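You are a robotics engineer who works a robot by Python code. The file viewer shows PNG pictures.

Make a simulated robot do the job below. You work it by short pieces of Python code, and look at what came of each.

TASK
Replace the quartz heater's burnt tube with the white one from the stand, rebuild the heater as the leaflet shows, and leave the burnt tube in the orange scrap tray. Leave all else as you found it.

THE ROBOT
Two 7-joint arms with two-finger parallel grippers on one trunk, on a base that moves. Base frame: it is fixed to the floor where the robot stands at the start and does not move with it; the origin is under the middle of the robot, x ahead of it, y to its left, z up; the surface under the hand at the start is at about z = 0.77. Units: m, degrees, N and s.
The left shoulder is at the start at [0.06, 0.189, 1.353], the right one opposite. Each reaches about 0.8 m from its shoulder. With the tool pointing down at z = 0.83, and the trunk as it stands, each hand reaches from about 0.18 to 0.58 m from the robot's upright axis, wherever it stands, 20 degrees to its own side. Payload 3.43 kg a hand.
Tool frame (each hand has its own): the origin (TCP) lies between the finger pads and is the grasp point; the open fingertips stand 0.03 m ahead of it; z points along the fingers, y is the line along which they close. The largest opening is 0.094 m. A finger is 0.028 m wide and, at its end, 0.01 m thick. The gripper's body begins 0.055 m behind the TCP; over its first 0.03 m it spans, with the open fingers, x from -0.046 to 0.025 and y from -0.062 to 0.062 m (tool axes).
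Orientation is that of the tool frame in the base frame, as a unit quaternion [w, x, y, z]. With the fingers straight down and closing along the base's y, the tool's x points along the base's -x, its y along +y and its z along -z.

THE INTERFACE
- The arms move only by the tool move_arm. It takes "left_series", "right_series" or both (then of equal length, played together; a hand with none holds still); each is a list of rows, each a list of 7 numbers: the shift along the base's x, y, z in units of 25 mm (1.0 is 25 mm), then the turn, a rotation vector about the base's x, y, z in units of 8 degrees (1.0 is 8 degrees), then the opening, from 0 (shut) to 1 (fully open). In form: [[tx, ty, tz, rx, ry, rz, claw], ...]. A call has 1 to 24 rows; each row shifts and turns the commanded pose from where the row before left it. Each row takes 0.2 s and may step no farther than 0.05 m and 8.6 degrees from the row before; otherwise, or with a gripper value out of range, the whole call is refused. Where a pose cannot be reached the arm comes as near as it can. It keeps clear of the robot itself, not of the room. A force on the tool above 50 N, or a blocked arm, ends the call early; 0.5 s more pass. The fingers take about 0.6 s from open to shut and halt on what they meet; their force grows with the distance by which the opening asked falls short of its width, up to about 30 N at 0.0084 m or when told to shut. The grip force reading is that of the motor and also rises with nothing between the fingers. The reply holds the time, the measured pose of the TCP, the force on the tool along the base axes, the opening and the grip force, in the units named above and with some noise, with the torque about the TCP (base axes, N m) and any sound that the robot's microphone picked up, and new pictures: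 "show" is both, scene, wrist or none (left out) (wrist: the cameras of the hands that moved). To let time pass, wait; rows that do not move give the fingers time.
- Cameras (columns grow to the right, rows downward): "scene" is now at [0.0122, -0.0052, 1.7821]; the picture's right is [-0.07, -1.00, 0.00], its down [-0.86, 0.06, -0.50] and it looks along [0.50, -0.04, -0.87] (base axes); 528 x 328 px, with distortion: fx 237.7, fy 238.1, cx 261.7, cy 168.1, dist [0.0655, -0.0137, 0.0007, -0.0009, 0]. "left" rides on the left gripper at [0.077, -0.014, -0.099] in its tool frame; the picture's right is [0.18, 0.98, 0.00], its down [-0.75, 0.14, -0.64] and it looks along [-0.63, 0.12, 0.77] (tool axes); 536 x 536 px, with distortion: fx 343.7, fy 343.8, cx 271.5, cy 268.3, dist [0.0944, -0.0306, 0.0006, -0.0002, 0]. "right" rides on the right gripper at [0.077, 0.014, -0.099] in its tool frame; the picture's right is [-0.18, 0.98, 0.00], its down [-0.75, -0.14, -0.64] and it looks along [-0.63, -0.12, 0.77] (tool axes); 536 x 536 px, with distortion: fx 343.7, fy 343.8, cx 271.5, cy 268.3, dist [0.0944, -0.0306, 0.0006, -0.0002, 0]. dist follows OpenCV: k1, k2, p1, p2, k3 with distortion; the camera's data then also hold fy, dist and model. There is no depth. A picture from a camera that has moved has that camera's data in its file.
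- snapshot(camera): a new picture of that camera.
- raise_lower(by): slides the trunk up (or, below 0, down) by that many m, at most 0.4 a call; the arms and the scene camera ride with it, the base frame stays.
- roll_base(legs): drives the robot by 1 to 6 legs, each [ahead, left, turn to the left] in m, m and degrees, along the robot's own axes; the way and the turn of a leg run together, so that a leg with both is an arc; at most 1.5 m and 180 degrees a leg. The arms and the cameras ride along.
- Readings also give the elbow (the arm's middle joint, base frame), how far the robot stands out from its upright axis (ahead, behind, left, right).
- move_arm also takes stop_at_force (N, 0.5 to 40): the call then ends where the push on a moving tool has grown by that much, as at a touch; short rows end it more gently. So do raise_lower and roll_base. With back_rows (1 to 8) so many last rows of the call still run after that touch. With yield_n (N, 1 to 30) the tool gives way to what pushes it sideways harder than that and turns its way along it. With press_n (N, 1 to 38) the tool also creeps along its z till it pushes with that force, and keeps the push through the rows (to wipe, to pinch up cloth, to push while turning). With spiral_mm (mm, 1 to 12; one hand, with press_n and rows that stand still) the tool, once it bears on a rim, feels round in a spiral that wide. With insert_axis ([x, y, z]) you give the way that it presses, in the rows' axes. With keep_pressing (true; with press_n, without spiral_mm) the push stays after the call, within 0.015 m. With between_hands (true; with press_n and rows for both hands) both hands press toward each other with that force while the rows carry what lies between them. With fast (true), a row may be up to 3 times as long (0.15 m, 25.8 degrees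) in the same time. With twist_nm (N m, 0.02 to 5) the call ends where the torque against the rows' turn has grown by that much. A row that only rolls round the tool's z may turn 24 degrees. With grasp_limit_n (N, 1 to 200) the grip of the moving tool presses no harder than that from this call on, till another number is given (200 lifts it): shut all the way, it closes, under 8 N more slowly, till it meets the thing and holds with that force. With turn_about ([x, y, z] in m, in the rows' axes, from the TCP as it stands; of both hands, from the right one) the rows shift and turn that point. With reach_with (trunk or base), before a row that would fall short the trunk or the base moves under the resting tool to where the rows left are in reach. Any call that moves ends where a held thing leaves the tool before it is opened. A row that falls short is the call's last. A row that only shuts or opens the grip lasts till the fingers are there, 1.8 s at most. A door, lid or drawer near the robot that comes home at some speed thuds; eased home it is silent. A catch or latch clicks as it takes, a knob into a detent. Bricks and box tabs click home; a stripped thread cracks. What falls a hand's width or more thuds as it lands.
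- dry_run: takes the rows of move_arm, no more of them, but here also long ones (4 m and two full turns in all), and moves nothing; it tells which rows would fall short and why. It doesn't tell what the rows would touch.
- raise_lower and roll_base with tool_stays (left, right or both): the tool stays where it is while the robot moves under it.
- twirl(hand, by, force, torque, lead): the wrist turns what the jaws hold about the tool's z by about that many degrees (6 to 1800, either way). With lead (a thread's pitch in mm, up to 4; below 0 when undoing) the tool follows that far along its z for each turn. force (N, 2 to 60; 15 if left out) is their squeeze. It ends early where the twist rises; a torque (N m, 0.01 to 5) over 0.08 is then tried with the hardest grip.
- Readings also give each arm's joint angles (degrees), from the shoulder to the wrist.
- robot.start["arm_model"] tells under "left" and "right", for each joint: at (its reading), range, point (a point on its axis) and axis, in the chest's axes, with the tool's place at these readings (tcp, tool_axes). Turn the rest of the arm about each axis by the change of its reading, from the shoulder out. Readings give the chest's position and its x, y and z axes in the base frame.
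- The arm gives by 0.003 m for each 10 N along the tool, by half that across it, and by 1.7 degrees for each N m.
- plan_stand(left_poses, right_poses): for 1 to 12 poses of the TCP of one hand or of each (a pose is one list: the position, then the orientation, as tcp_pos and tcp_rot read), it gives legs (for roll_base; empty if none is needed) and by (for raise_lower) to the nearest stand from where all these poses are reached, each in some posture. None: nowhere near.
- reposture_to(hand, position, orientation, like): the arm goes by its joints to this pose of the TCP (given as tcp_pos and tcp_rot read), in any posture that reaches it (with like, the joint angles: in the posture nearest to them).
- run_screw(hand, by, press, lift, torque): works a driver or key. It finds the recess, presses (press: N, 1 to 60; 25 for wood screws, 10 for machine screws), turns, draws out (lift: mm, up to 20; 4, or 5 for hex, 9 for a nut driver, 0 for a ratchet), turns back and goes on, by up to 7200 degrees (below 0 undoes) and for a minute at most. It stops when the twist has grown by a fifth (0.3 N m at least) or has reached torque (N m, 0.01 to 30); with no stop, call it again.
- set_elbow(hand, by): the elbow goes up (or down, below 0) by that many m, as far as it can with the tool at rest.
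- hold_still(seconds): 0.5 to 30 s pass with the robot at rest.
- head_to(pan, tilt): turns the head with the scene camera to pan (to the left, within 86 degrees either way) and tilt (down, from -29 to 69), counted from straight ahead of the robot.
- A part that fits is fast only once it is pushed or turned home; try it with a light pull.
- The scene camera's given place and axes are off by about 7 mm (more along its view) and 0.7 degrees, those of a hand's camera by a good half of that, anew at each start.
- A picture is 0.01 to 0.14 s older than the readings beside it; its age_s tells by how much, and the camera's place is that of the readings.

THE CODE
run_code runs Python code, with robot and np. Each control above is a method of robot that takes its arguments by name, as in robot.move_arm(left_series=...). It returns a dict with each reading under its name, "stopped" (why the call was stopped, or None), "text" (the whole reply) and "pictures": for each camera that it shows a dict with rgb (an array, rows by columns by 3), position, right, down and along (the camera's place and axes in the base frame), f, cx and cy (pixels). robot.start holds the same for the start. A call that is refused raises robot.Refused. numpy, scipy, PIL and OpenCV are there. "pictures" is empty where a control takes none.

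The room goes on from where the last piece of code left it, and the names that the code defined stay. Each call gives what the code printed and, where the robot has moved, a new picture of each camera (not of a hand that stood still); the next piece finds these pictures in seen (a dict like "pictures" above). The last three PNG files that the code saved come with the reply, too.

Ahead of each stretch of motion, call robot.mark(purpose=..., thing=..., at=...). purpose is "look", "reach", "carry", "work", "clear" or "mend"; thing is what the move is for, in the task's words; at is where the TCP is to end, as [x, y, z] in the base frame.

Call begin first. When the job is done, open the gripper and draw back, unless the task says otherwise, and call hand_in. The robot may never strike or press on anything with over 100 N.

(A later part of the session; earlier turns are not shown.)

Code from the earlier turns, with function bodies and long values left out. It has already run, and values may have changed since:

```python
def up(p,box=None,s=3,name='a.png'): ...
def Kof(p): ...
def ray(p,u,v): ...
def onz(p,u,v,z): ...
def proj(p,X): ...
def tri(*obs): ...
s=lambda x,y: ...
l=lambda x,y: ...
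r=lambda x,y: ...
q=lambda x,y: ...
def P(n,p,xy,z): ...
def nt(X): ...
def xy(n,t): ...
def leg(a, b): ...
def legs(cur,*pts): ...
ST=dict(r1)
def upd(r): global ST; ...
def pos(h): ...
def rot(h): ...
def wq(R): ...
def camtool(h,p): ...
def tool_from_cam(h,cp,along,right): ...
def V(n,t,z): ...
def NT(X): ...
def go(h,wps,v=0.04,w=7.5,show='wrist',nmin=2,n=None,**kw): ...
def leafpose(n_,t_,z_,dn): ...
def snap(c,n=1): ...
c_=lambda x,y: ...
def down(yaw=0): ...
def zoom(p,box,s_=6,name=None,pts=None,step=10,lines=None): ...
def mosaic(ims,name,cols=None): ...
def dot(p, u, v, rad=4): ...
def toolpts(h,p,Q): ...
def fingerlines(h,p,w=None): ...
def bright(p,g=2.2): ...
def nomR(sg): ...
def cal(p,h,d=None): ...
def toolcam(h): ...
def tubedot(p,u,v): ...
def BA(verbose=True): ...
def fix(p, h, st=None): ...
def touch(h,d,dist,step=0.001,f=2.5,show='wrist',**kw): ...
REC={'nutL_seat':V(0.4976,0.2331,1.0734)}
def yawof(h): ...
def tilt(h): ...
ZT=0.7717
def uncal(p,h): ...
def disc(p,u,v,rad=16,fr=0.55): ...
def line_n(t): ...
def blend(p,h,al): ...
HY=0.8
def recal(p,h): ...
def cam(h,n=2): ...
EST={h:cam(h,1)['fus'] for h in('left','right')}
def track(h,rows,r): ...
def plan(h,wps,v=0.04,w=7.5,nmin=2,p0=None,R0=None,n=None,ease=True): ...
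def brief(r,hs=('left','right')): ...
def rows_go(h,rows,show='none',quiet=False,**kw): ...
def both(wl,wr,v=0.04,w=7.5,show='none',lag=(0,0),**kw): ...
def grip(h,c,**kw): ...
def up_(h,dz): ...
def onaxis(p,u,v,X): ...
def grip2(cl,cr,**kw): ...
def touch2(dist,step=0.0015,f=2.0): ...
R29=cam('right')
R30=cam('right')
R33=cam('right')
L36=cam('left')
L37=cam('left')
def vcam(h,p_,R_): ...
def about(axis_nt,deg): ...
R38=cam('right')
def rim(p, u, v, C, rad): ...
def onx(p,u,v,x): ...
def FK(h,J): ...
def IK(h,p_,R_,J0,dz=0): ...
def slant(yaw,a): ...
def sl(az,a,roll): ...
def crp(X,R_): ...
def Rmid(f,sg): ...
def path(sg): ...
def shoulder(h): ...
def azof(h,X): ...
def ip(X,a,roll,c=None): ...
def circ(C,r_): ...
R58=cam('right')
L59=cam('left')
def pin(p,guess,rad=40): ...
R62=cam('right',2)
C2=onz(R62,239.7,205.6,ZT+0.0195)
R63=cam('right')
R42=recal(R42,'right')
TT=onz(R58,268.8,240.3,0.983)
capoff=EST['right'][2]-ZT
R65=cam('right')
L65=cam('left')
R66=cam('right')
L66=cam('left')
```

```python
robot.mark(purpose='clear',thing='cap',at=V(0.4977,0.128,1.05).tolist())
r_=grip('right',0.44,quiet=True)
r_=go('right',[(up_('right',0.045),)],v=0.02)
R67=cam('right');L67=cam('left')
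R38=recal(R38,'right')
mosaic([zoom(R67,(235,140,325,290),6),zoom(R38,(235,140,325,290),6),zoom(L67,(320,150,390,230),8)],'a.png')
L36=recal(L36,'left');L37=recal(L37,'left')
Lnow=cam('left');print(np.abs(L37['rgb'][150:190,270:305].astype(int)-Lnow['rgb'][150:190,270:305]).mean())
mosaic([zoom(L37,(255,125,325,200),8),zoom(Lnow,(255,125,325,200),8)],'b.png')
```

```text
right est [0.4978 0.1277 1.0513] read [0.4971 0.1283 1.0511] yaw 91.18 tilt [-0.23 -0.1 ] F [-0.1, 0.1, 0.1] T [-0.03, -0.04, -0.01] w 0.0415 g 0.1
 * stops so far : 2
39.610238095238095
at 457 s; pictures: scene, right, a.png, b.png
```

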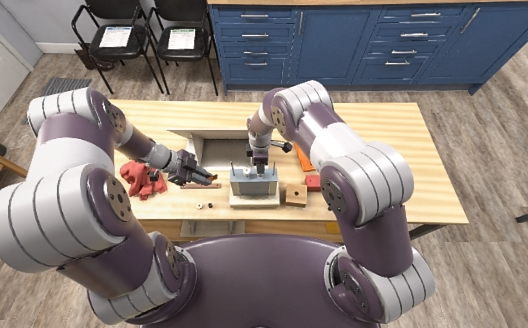

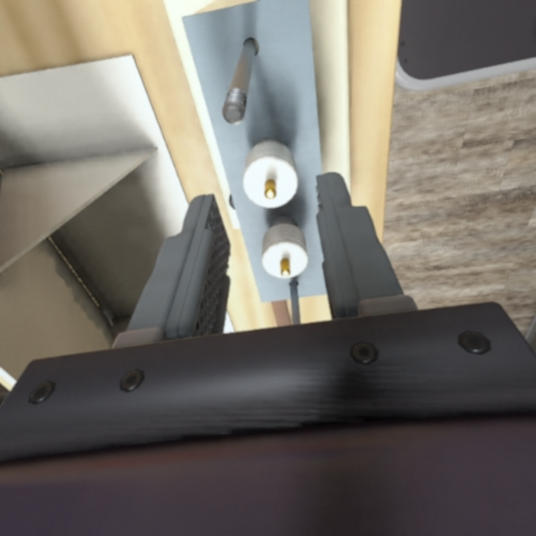

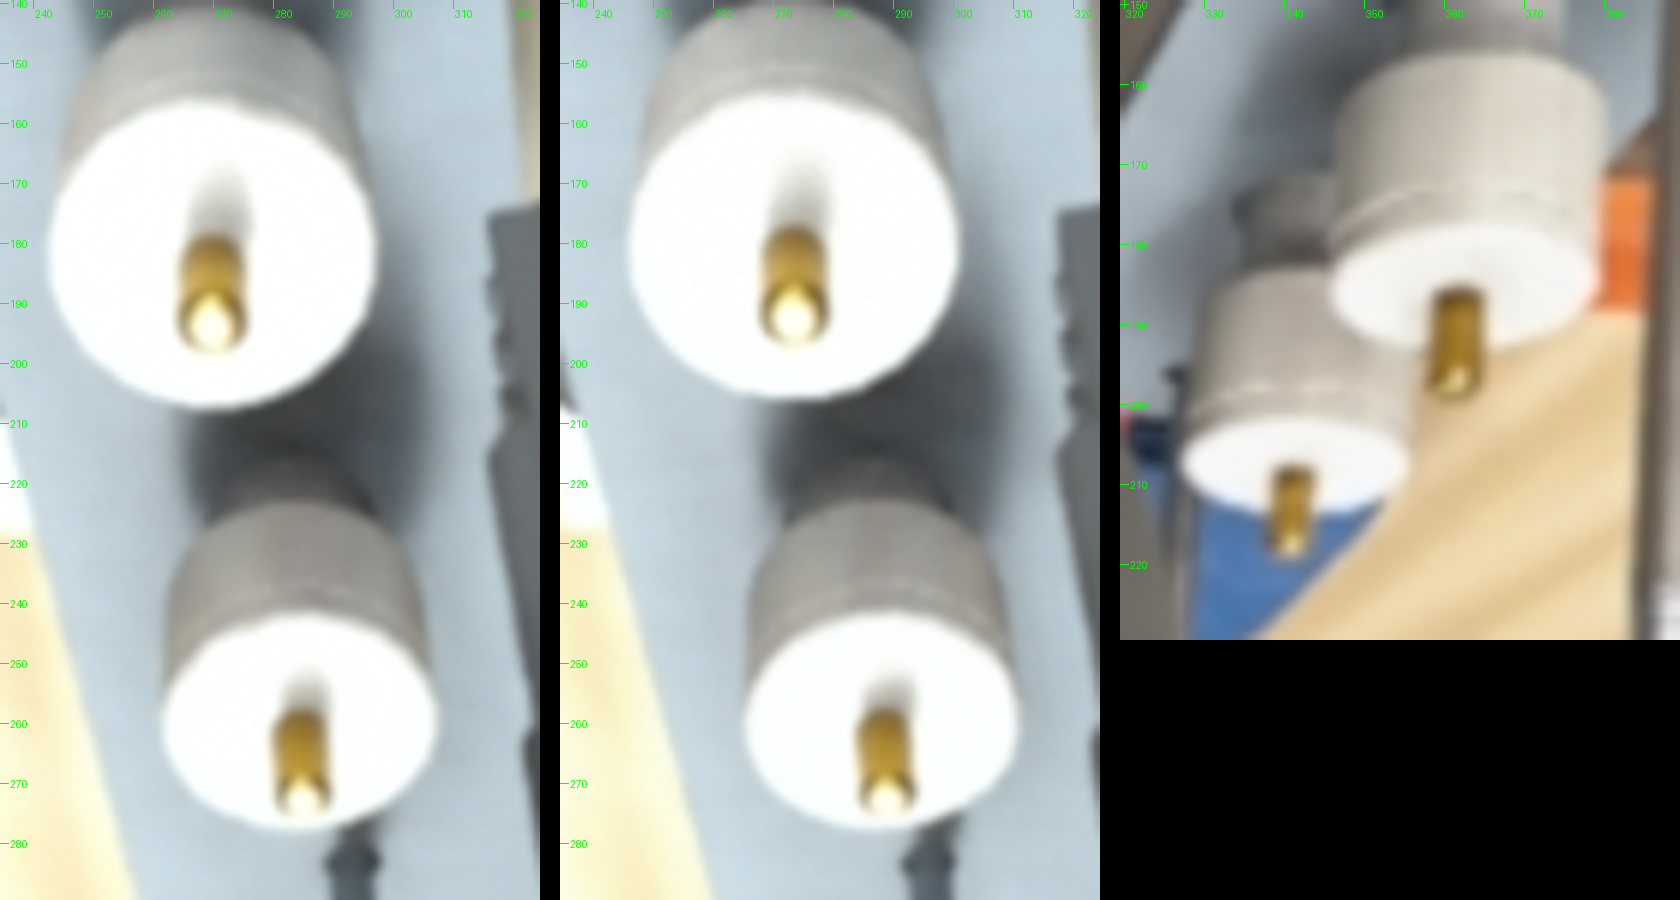

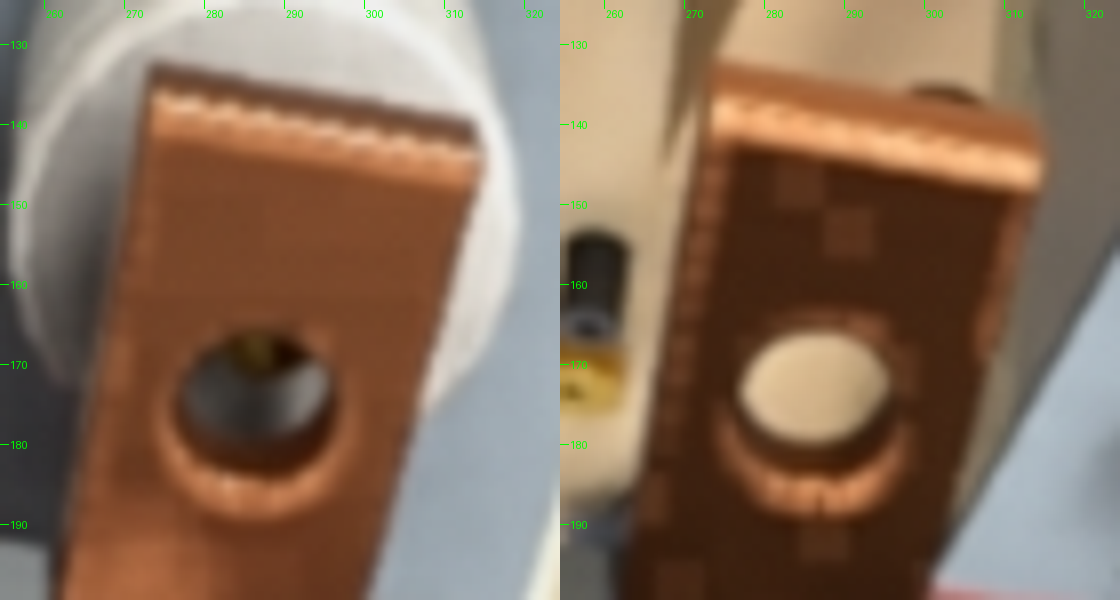

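```python
ls,lr=REC['link_seat'];cv=REC['cover_tab'][0]
robot.mark(purpose='carry',thing='copper link',at=ls.tolist())
r_=both([(V(0.465,0.185,1.11),down(-89.3)),([ls[0],ls[1],1.09],),([ls[0],ls[1],1.06],down(-89.3))],
        [(up_('right',0.05),down(90+HY)),(V(0.505,0.05,1.115),None,0.5),(V(0.53,-0.15,1.03),None,0.7),([cv[0],cv[1],0.95],None,0.8),([cv[0],cv[1],0.895],down(90+HY),0.8)],lag=(5,0),v=0.035)
r_=go('left',[([ls[0],ls[1],1.031],down(-89.3))],v=0.01)
L68=cam('left');R68=cam('right')
mosaic([zoom(L68,(235,100,335,300),4,step=20),zoom(L37,(235,100,335,300),4,step=20),zoom(L68,(310,0,390,70),6),zoom(L37,(310,0,390,70),6)],'a.png')
zoom(L68,(255,125,325,200),10,'b.png')
```

```text
left est [0.497  0.1554 1.0596] read [0.4965 0.1561 1.0585] yaw -89.23 tilt [0.31 0.19] F [0.8, 0.1, -1.0] T [0.0, -0.01, 0.02] w 0.0152 g 14.9
right est [ 0.5374 -0.1992  0.8946] read [ 0.5373 -0.1998  0.8937] yaw 90.77 tilt [ 0.09 -0.07] F [-0.8, 0.5, -0.5] T [0.0, -0.03, -0.01] w 0.0749 g 0.1
 * stops so far : 2
left est [0.4979 0.1546 1.0323] read [0.4986 0.1539 1.0338] yaw -89.14 tilt [0.31 0.19] F [-1.2, 0.7, -0.9] T [0.02, 0.0, -0.02] w 0.0152 g 14.8
 * stops so far : 2
at 462 s; pictures: scene, right, left, a.png, b.png
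```

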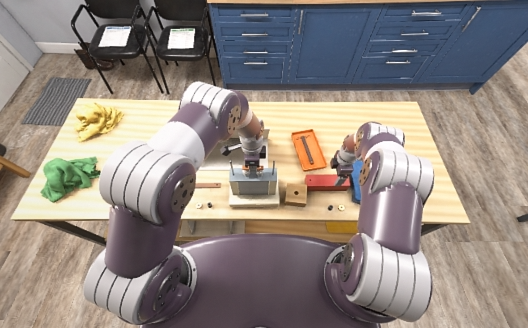

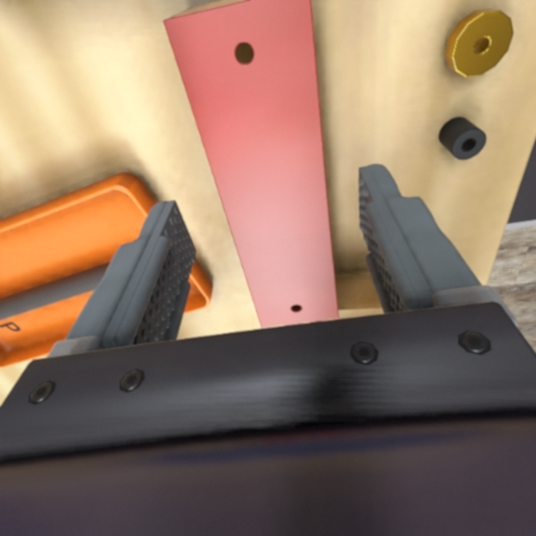

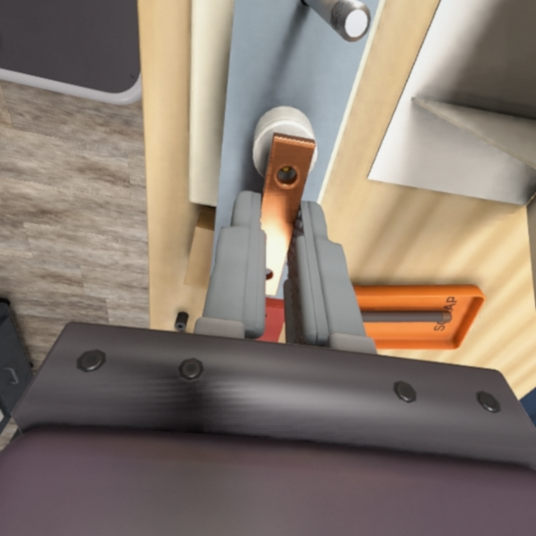

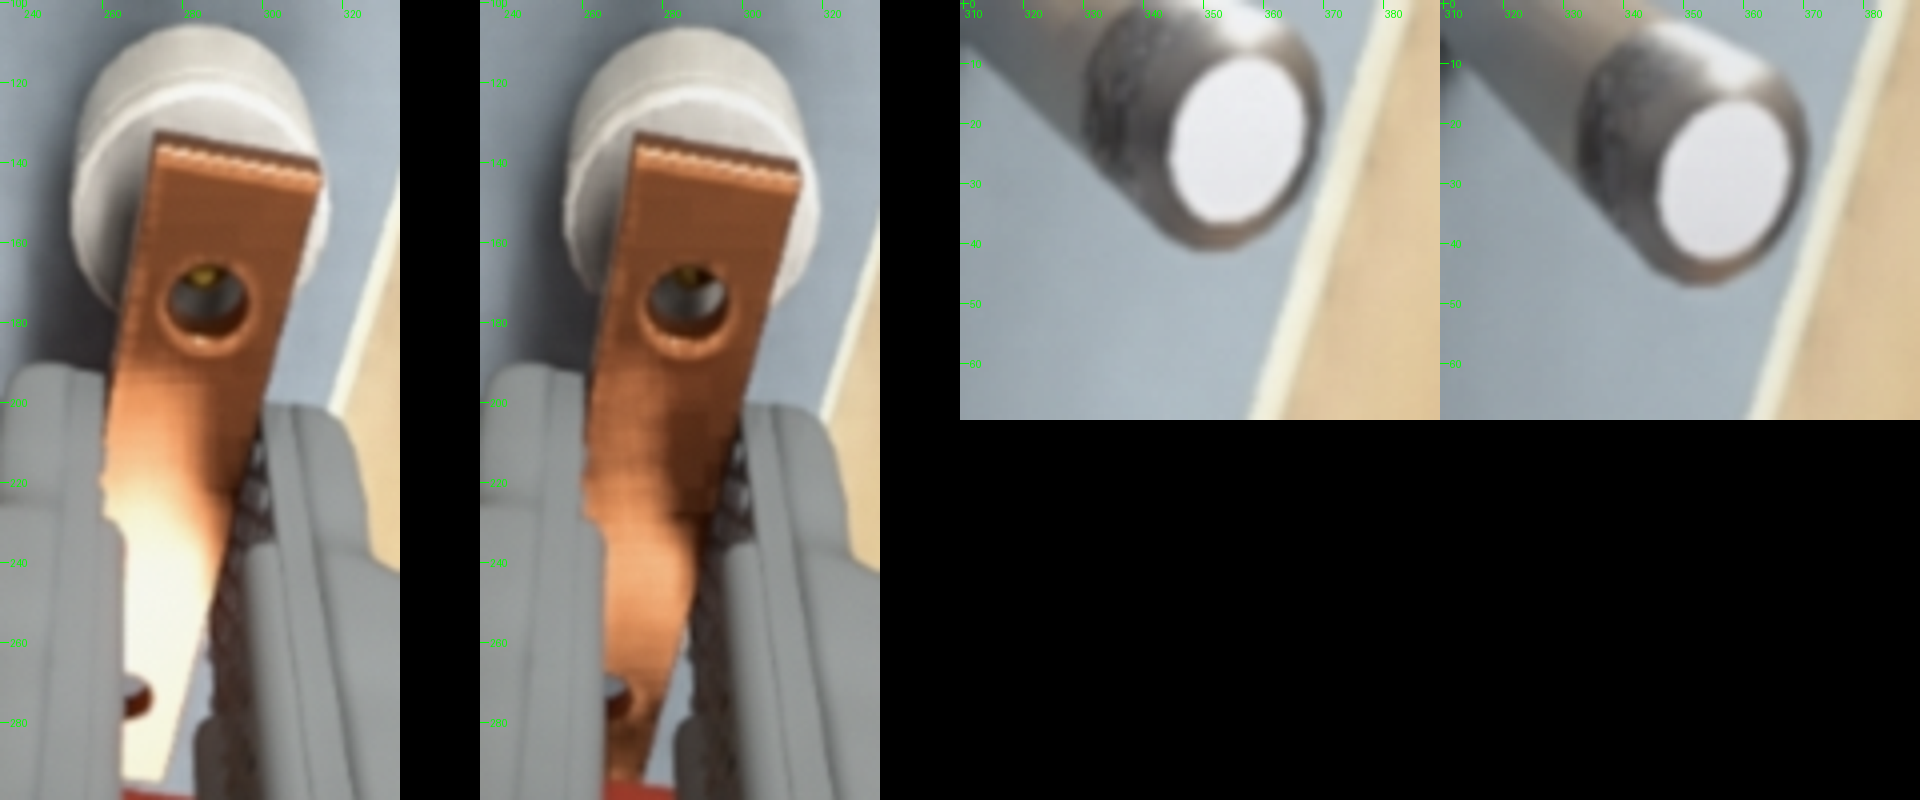

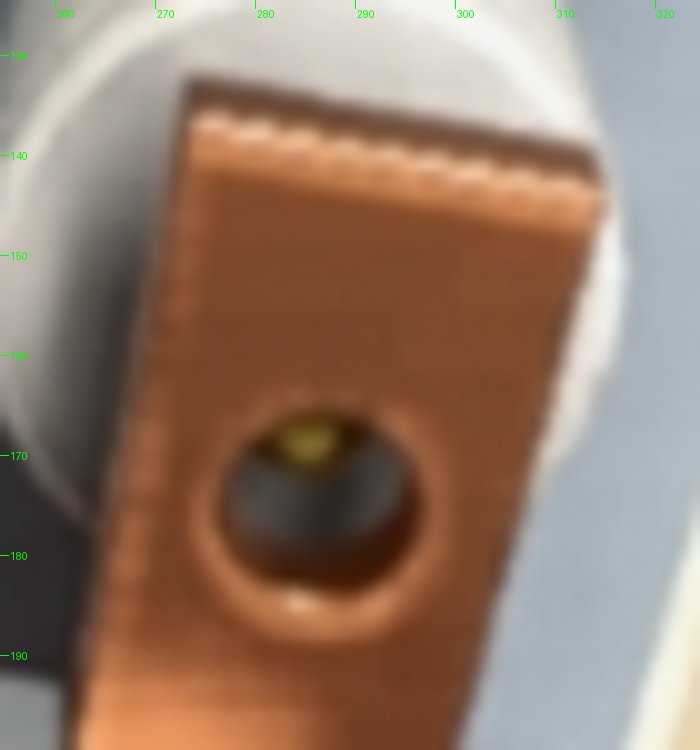

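```python
r_=go('left',[(EST['left']+V(-0.0005,0.0007,-0.003),down(-89.3)),(EST['left']+V(-0.0005,0.0007,-0.0175),)],v=0.0014,stop_at_force=2.5)
L69=cam('left')
mosaic([zoom(L69,(235,110,335,300),5,step=20),zoom(L36,(235,110,335,300),5,step=20)],'a.png')
```

```text
STOPPED stopped in row 13 (left hand): the force on the tool changed by as much as was asked; the commanded pose now lies on the row's line, as far along as the tool got
left est [0.497  0.1554 1.0186] read [0.4966 0.1555 1.0189] yaw -89.72 tilt [-0.48 -0.04] F [-0.4, 0.3, -1.1] T [-0.01, -0.02, 0.02] w 0.0152 g 14.9
 * stops so far : 2
at 465 s; pictures: scene, left, a.png
```

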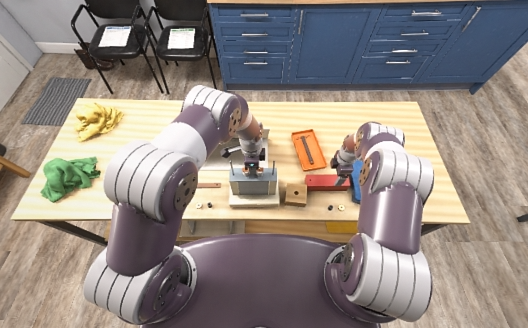

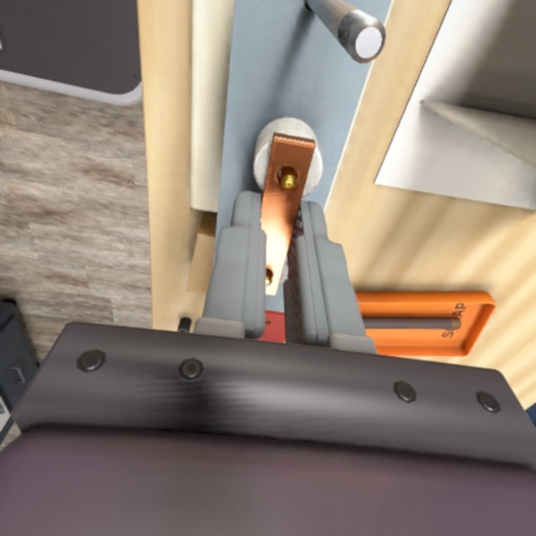

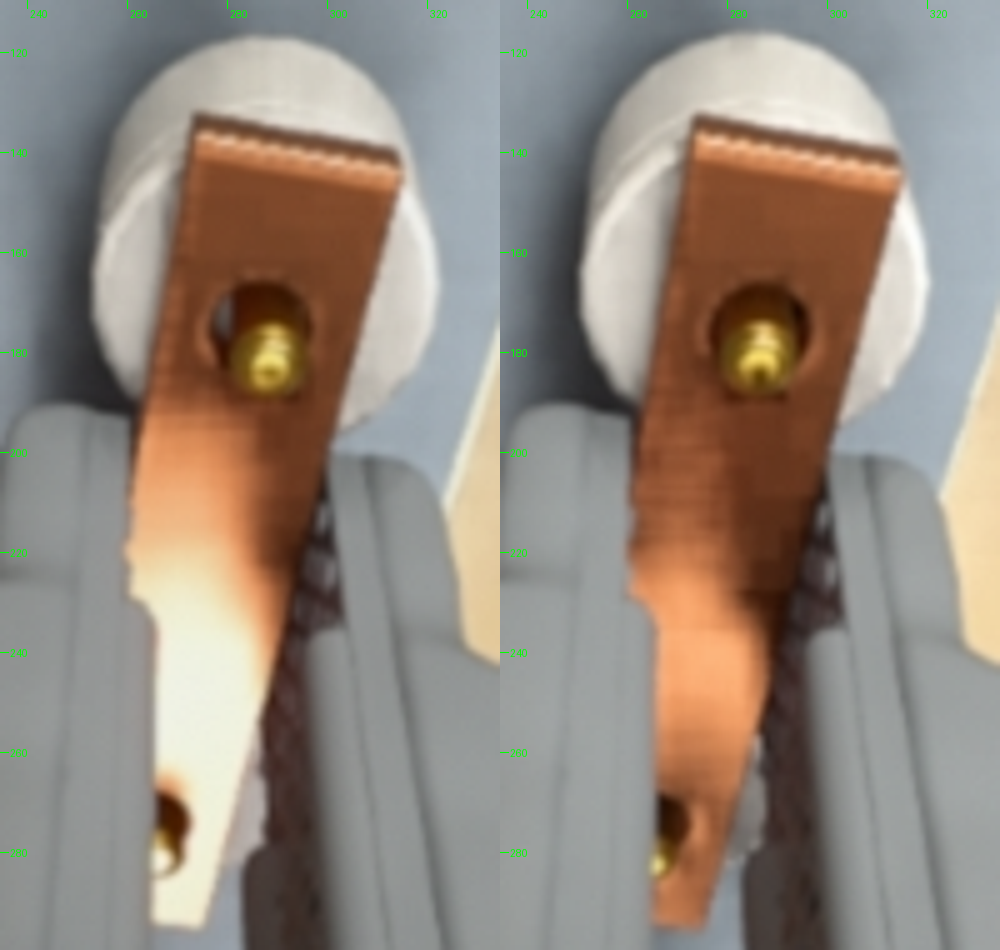

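```python
zc=ZT+0.056
h1=onz(R68,244,53.3,zc);h2=onz(R68,296,308.3,zc);print(NT(h1),NT(h2),[NT(onz(R68,*uv,zc))[:2] for uv in[(163.5,21),(261,327),(310,3),(339,318)]])
R33=recal(R33,'right');print('at release',NT(onz(R33,236,79,zc)))
robot.mark(purpose='clear',thing='copper link',at=V(0.497,0.16,1.09).tolist())
r_=grip('left',0.36,quiet=True)
robot.mark(purpose='reach',thing='red cover',at=cv.tolist())
r_=both([(up_('left',0.03),),(V(0.497,0.16,1.09),)],[(cv,down(90+HY),0.76)],v=0.018)
L70=cam('left');R70=cam('right')
mosaic([zoom(L70,(225,85,315,245),5,step=20),zoom(R70,(160,0,330,140),4,step=20),zoom(R29,(160,0,330,140),4,step=20)],'a.png')
```

```text
[ 0.5387 -0.2536  0.8277] [ 0.5366 -0.101   0.8277] [array([ 0.5667, -0.2685]), array([ 0.5644, -0.0858]), array([ 0.5109, -0.2644]), array([ 0.5077, -0.0859])]
at release [ 0.5377 -0.2539  0.8277]
left est [0.4971 0.16   1.0896] read [0.4974 0.16   1.0887] yaw -89.72 tilt [-0.56 -0.13] F [0.4, 1.2, -0.7] T [-0.03, 0.02, 0.0] w 0.0344 g 0.0
right est [ 0.538  -0.1988  0.8403] read [ 0.5383 -0.1986  0.8404] yaw 90.69 tilt [-0.22 -0.26] F [0.1, -0.1, 0.0] T [0.01, 0.0, -0.01] w 0.071 g 0.0
 * stops so far : 2
at 468 s; pictures: scene, right, left
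```

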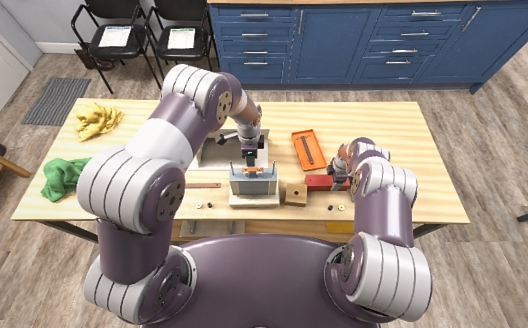

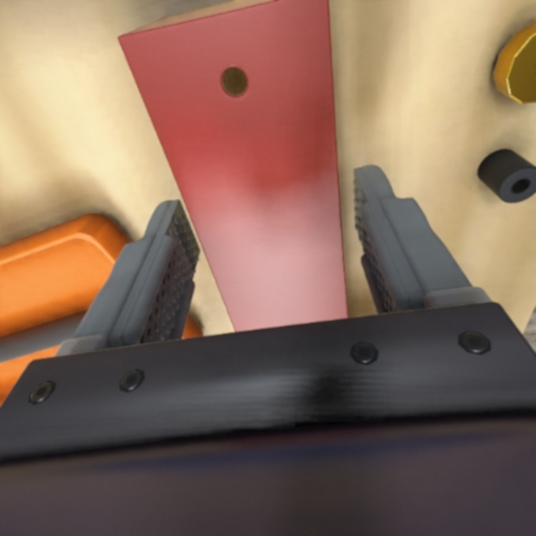

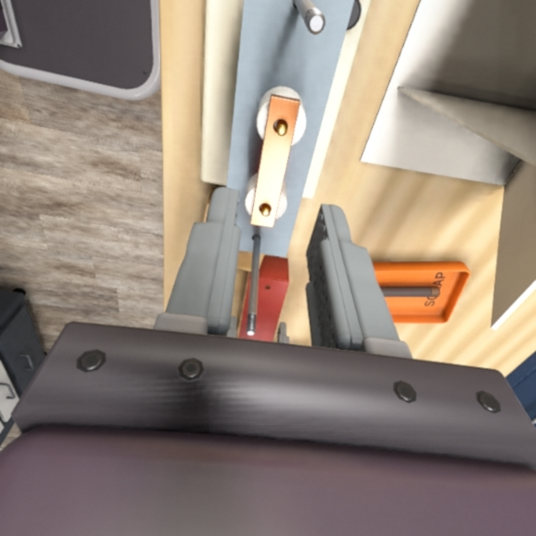

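```python
print('rods',NT(onz(L70,316.3,22.7,1.0545)),NT(onz(L70,251.3,333,1.0545)))
r_=grip('right',0.0,grasp_limit_n=30)
R71=cam('right');cs,cr_=REC['cover_seat'];sl_=REC['spL_tab'][0]
robot.mark(purpose='carry',thing='red cover',at=cs.tolist())
r_=both([(V(0.495,0.19,1.11),down(-89.3)),(V(0.47,0.31,1.105),),(V(0.44,0.35,1.02),),([sl_[0],sl_[1],0.88],down(-89.3),0.36)],
        [(up_('right',0.04),),(V(0.53,-0.18,1.02),),(V(0.51,-0.08,1.145),),(V(0.4986,0.10,1.15),),([cs[0],cs[1],1.14],down(90+HY))],v=0.035)
r_=go('right',[([cs[0],cs[1],1.0735],down(90.9))],v=0.014,stop_at_force=4)
R72=cam('right');L72=cam('left')
mosaic([zoom(R72,(205,50,265,110),10),zoom(R30,(205,50,265,110),10),zoom(R71,(205,50,265,110),10)],'b.png')
```

```text
rods [0.4963 0.2324 1.0545] [0.4986 0.0768 1.0545]
right est [ 0.5381 -0.1988  0.8403] read [ 0.5381 -0.1984  0.8405] yaw 90.69 tilt [-0.22 -0.26] F [-0.24, -0.19, 0.85] T [-0.2, 0.1, 0.03] w 0.0578 g 29.9
 * stops so far : 2
left est [0.4369 0.3516 0.8801] read [0.4376 0.3527 0.8796] yaw -89.14 tilt [-0.07 -0.09] F [-0.2, -0.4, 0.3] T [0.01, 0.0, -0.04] w 0.0344 g 0.1
right est [0.4989 0.1325 1.1397] read [0.4994 0.1325 1.1391] yaw 90.61 tilt [0.38 0.28] F [-0.3, 0.0, -1.6] T [-0.07, 0.0, 0.01] w 0.0578 g 29.8
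 * stops so far : 2
right est [0.4982 0.1318 1.0741] read [0.4971 0.1312 1.0747] yaw 91.02 tilt [0. 0.] F [-0.2, 0.5, -1.7] T [-0.04, 0.0, 0.01] w 0.0578 g 29.7
 * stops so far : 2
at 476 s; pictures: scene, right, left, b.png
```

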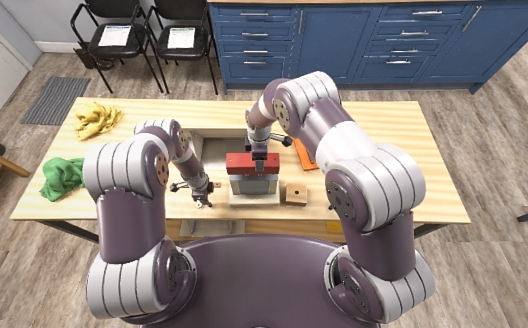

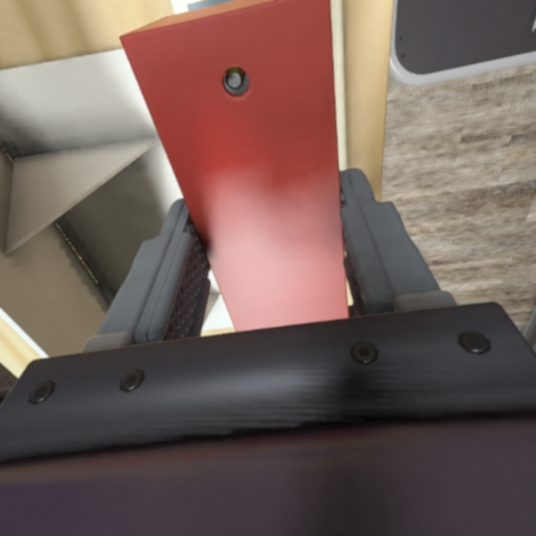

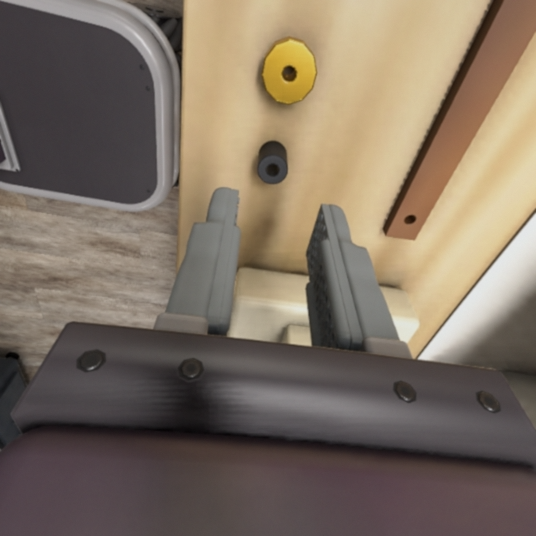

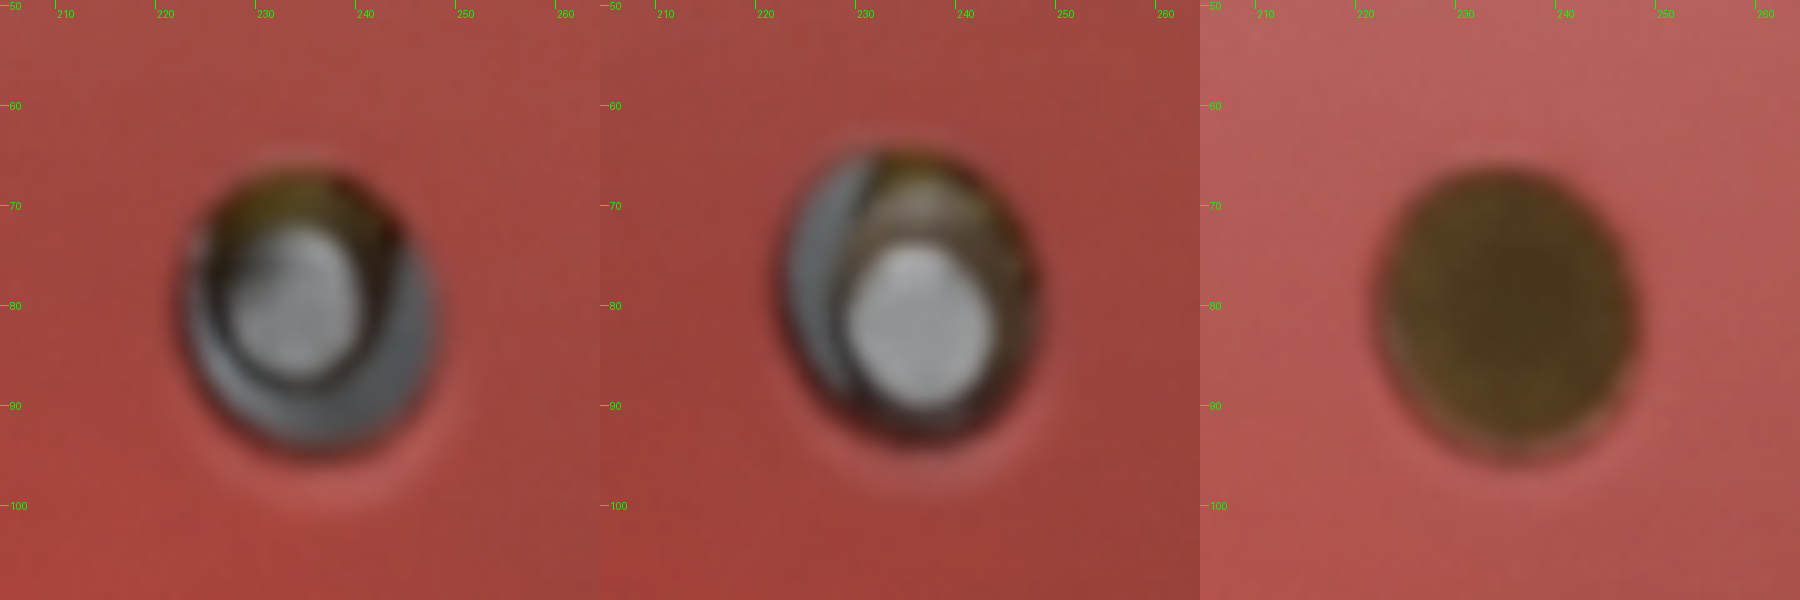

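```python
ztop=R72['fus'][2]-(cs[2]-1.011)
hh=onz(R72,235,81,ztop);rr=onz(R72,234,79.5,1.0543);dv=(rr-hh)*[1,1,0];print(NT(hh),NT(rr),NT(dv))
e0=EST['right']+dv*0.9
r_=go('right',[(e0+[0,0,-0.003],),(e0+[0,0,-0.016],)],v=0.0016,stop_at_force=3)
R73=cam('right')
if not r_['stopped']:
    r_=go('right',[([EST['right'][0],EST['right'][1],cs[2]+0.006],)],v=0.004,stop_at_force=4)
    if not r_['stopped']: r_=touch('right',[0,0,-1],0.011,step=0.0014,f=4)
R74=cam('right');print(NT(cs))
mosaic([zoom(R73,(180,40,290,150),5),zoom(R74,(180,40,290,150),5),zoom(R29,(180,40,290,150),5)],'a.png')
up(snap('scene',2),(215,135,295,215),10,'c.png')
```

```text
[0.4984 0.0761 1.0622] [0.4996 0.0772 1.0543] [ 0.0012  0.0011 -0.    ]
STOPPED stopped in row 6 (right hand): the force on the tool changed by as much as was asked; the commanded pose now lies on the row's line, as far along as the tool got
right est [0.4984 0.1322 1.0683] read [0.498  0.1318 1.0684] yaw 91.02 tilt [0. 0.] F [0.3, 0.0, -2.1] T [-0.05, -0.01, 0.0] w 0.0578 g 30.0
 * stops so far : 2
[0.4986 0.1324 1.0236]
at 478 s; pictures: scene, right, a.png, c.png
```

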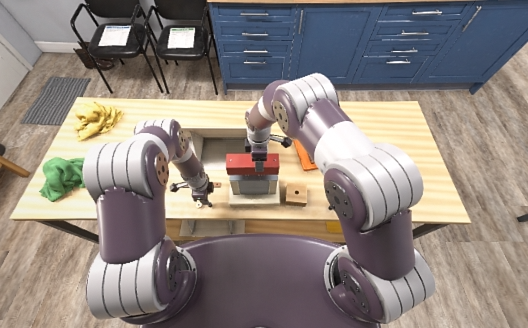

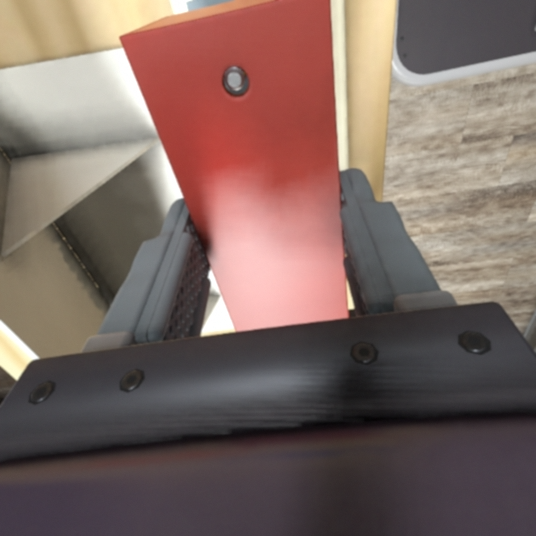

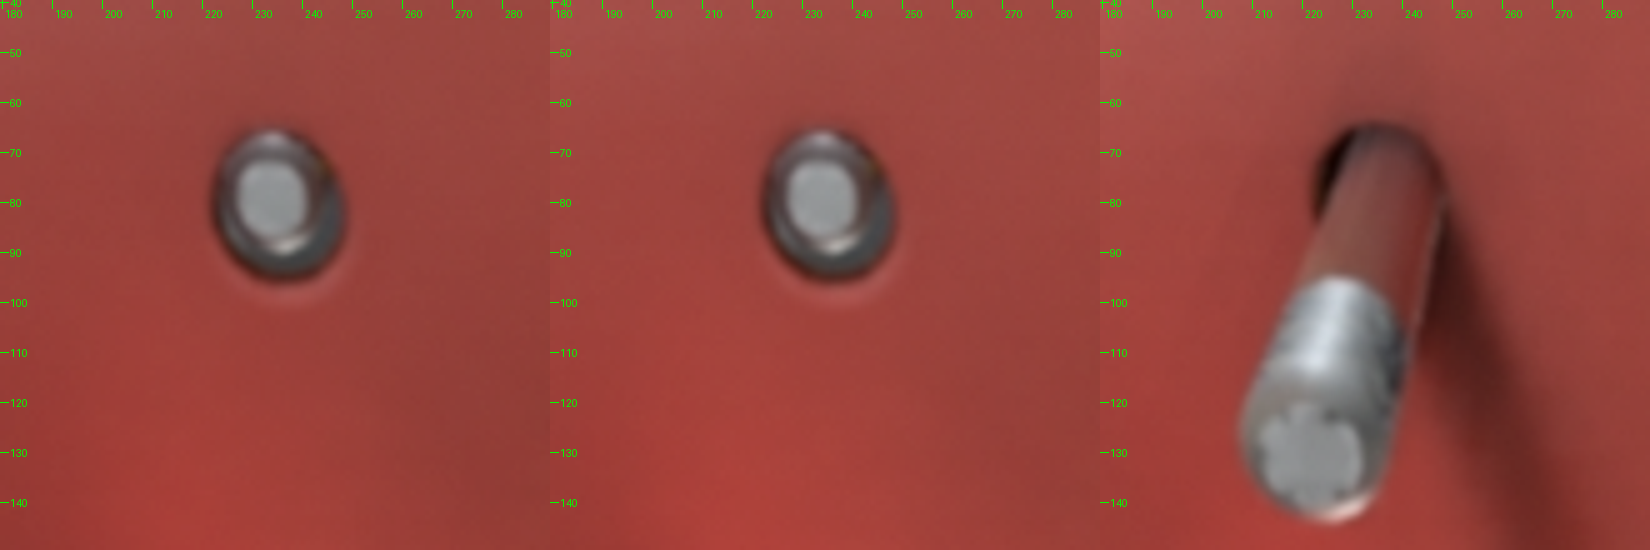

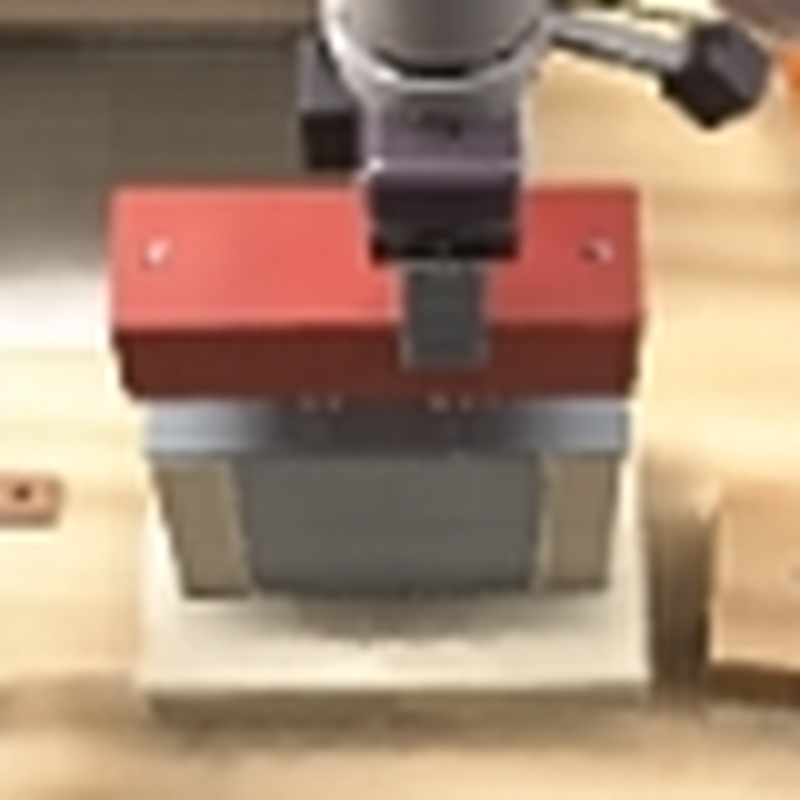

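```python
def ft(h):
    return 'F',NT(np.array(ST.get(h+'_mean force'))).round(2),'T',NT(np.array(ST[h+'_wrist_torque'])).round(2)
dv=V(0.0005,0,-0.0006)/0.025
rows=[[*dv,0,0,-0.15/8,0],[0,0,-0.0008/.025,0,0,0,0]]+[[0,0,0,0,0,0,0]]*3
r_=rows_go('right',rows);print(ft('right'))
R75=cam('right');mosaic([zoom(R75,(205,50,265,110),10),zoom(R74,(205,50,265,110),10)],'a.png')
```

```text
right est [0.4988 0.1323 1.0668] read [0.4984 0.1325 1.0665] yaw 91.02 tilt [0. 0.] F [-0.85, -1.4, -1.96] T [-0.03, 0.03, 0.0] w 0.0578 g 29.9
 * stops so far : 2
('F', array([-0.59, -1.53, -1.96]), 'T', array([-0.03,  0.02,  0.  ]))
at 479 s; pictures: scene, a.png
```

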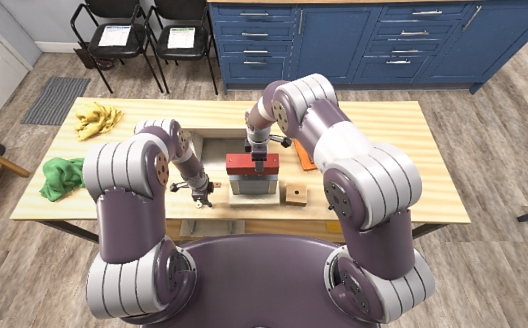

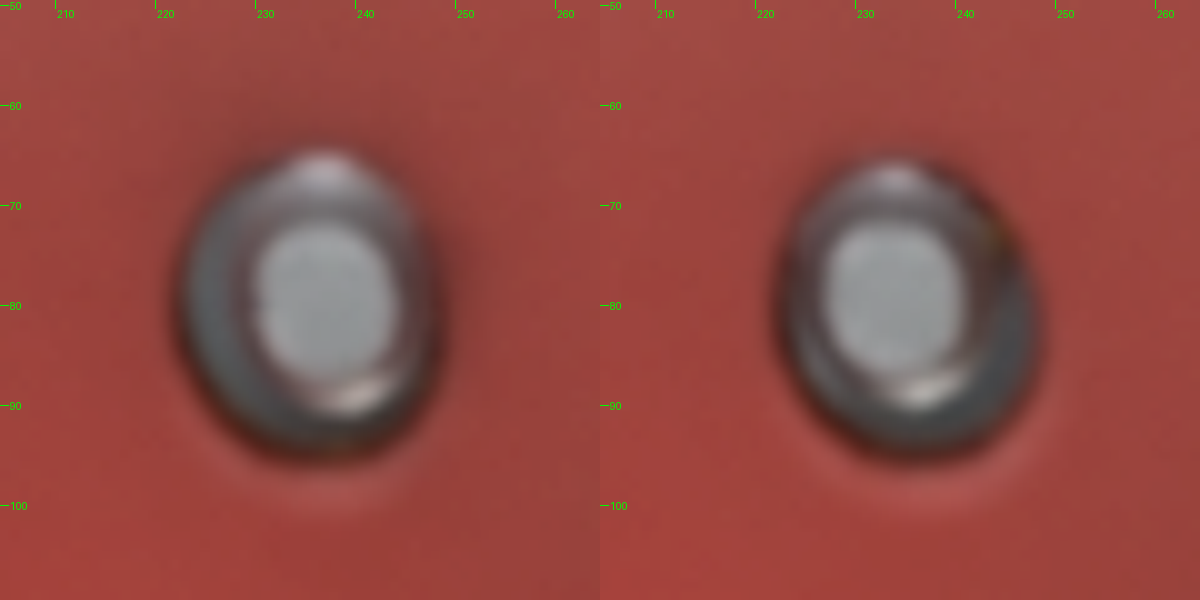

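```python
e0=EST['right']+V(-0.0003,-0.0007,0)
r_=go('right',[(e0+[0,0,-0.003],),([e0[0],e0[1],cs[2]+0.005],)],v=0.0035,stop_at_force=5)
if not r_['stopped']: r_=touch('right',[0,0,-1],0.010,step=0.0014,f=4)
R76=cam('right');print(NT(cs))
mosaic([zoom(R76,(180,40,290,150),5),zoom(R29,(180,40,290,150),5)],'a.png')
up(snap('scene',2),(215,135,295,215),10,'c.png')
```

```text
right est [0.4984 0.132  1.0285] read [0.4977 0.1322 1.0287] yaw 90.86 tilt [0. 0.] F [0.3, -0.6, -1.7] T [-0.1, -0.02, -0.06] w 0.0578 g 30.3
 * stops so far : 2
STOPPED stopped in row 7 (right hand): the force on the tool changed by as much as was asked; the commanded pose now lies on the row's line, as far along as the tool got
right est [0.4984 0.1317 1.0237] read [0.4979 0.1312 1.0238] yaw 91.09 tilt [-0.06 -0.25] F [-0.1, 0.7, -0.2] T [-0.15, 0.04, -0.03] w 0.0578 g 29.8
 * stops so far : 2
[0.4986 0.1324 1.0236]
at 484 s; pictures: scene, right, a.png, c.png
```

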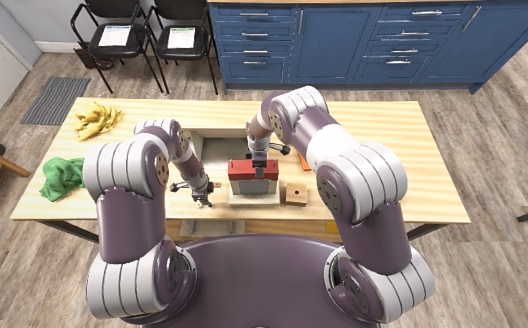

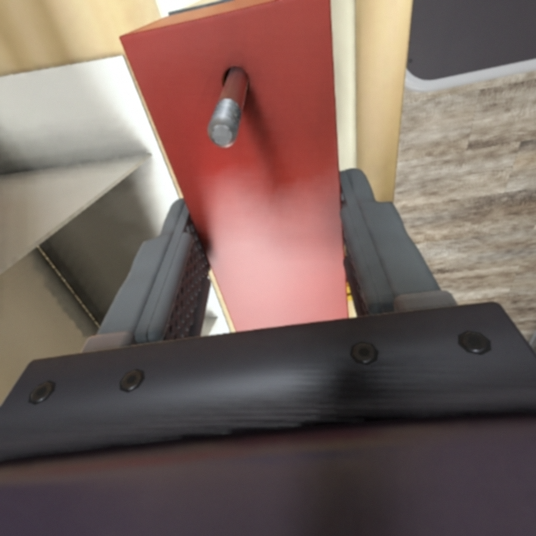

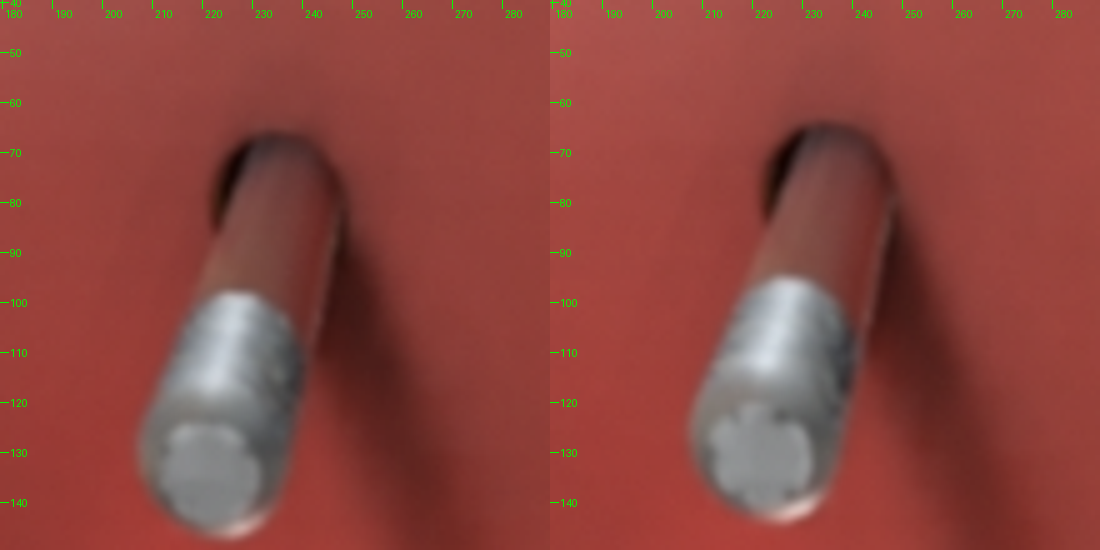

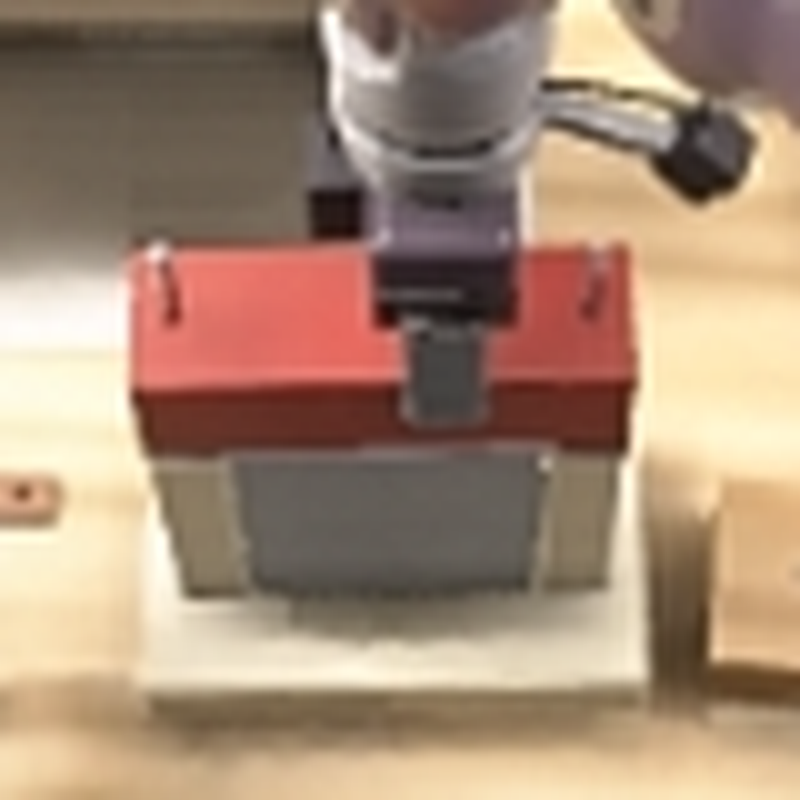

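```python
robot.mark(purpose='clear',thing='red cover',at=V(0.498,0.125,1.105).tolist())
r_=grip('right',0.76,quiet=True)
sr_=REC['spR_tab'][0]
robot.mark(purpose='reach',thing='spacers',at=sr_.tolist())
r_=go('right',[(up_('right',0.06),),(V(0.495,0.11,1.115),),(V(0.46,-0.05,1.10),None,0.6),(V(0.43,-0.17,1.0),None,0.4),([sr_[0],sr_[1],0.92],None,0.36),([sr_[0],sr_[1],0.865],down(90+HY),0.36)],v=0.035)
R77=cam('right');L77=cam('left')
zs=ZT+0.0213
uL=proj(L77,[sl_[0],sl_[1],zs])[0];uR=proj(R77,[sr_[0],sr_[1],zs])[0]
mosaic([zoom(L77,(uL[0]-35,uL[1]-40,uL[0]+35,uL[1]+30),8,lines=[proj(L77,circ([sl_[0],sl_[1],zs],.0086))]),zoom(R77,(uR[0]-35,uR[1]-40,uR[0]+35,uR[1]+30),8,lines=[proj(R77,circ([sr_[0],sr_[1],zs],.0086))])],'a.png')
```

```text
right est [ 0.4235 -0.1799  0.8641] read [ 0.4229 -0.1796  0.8634] yaw 90.77 tilt [-0.09  0.07] F [0.5, -0.6, 0.4] T [0.02, 0.01, -0.02] w 0.0338 g 0.0
 * stops so far : 2
at 488 s; pictures: scene, right, a.png
```

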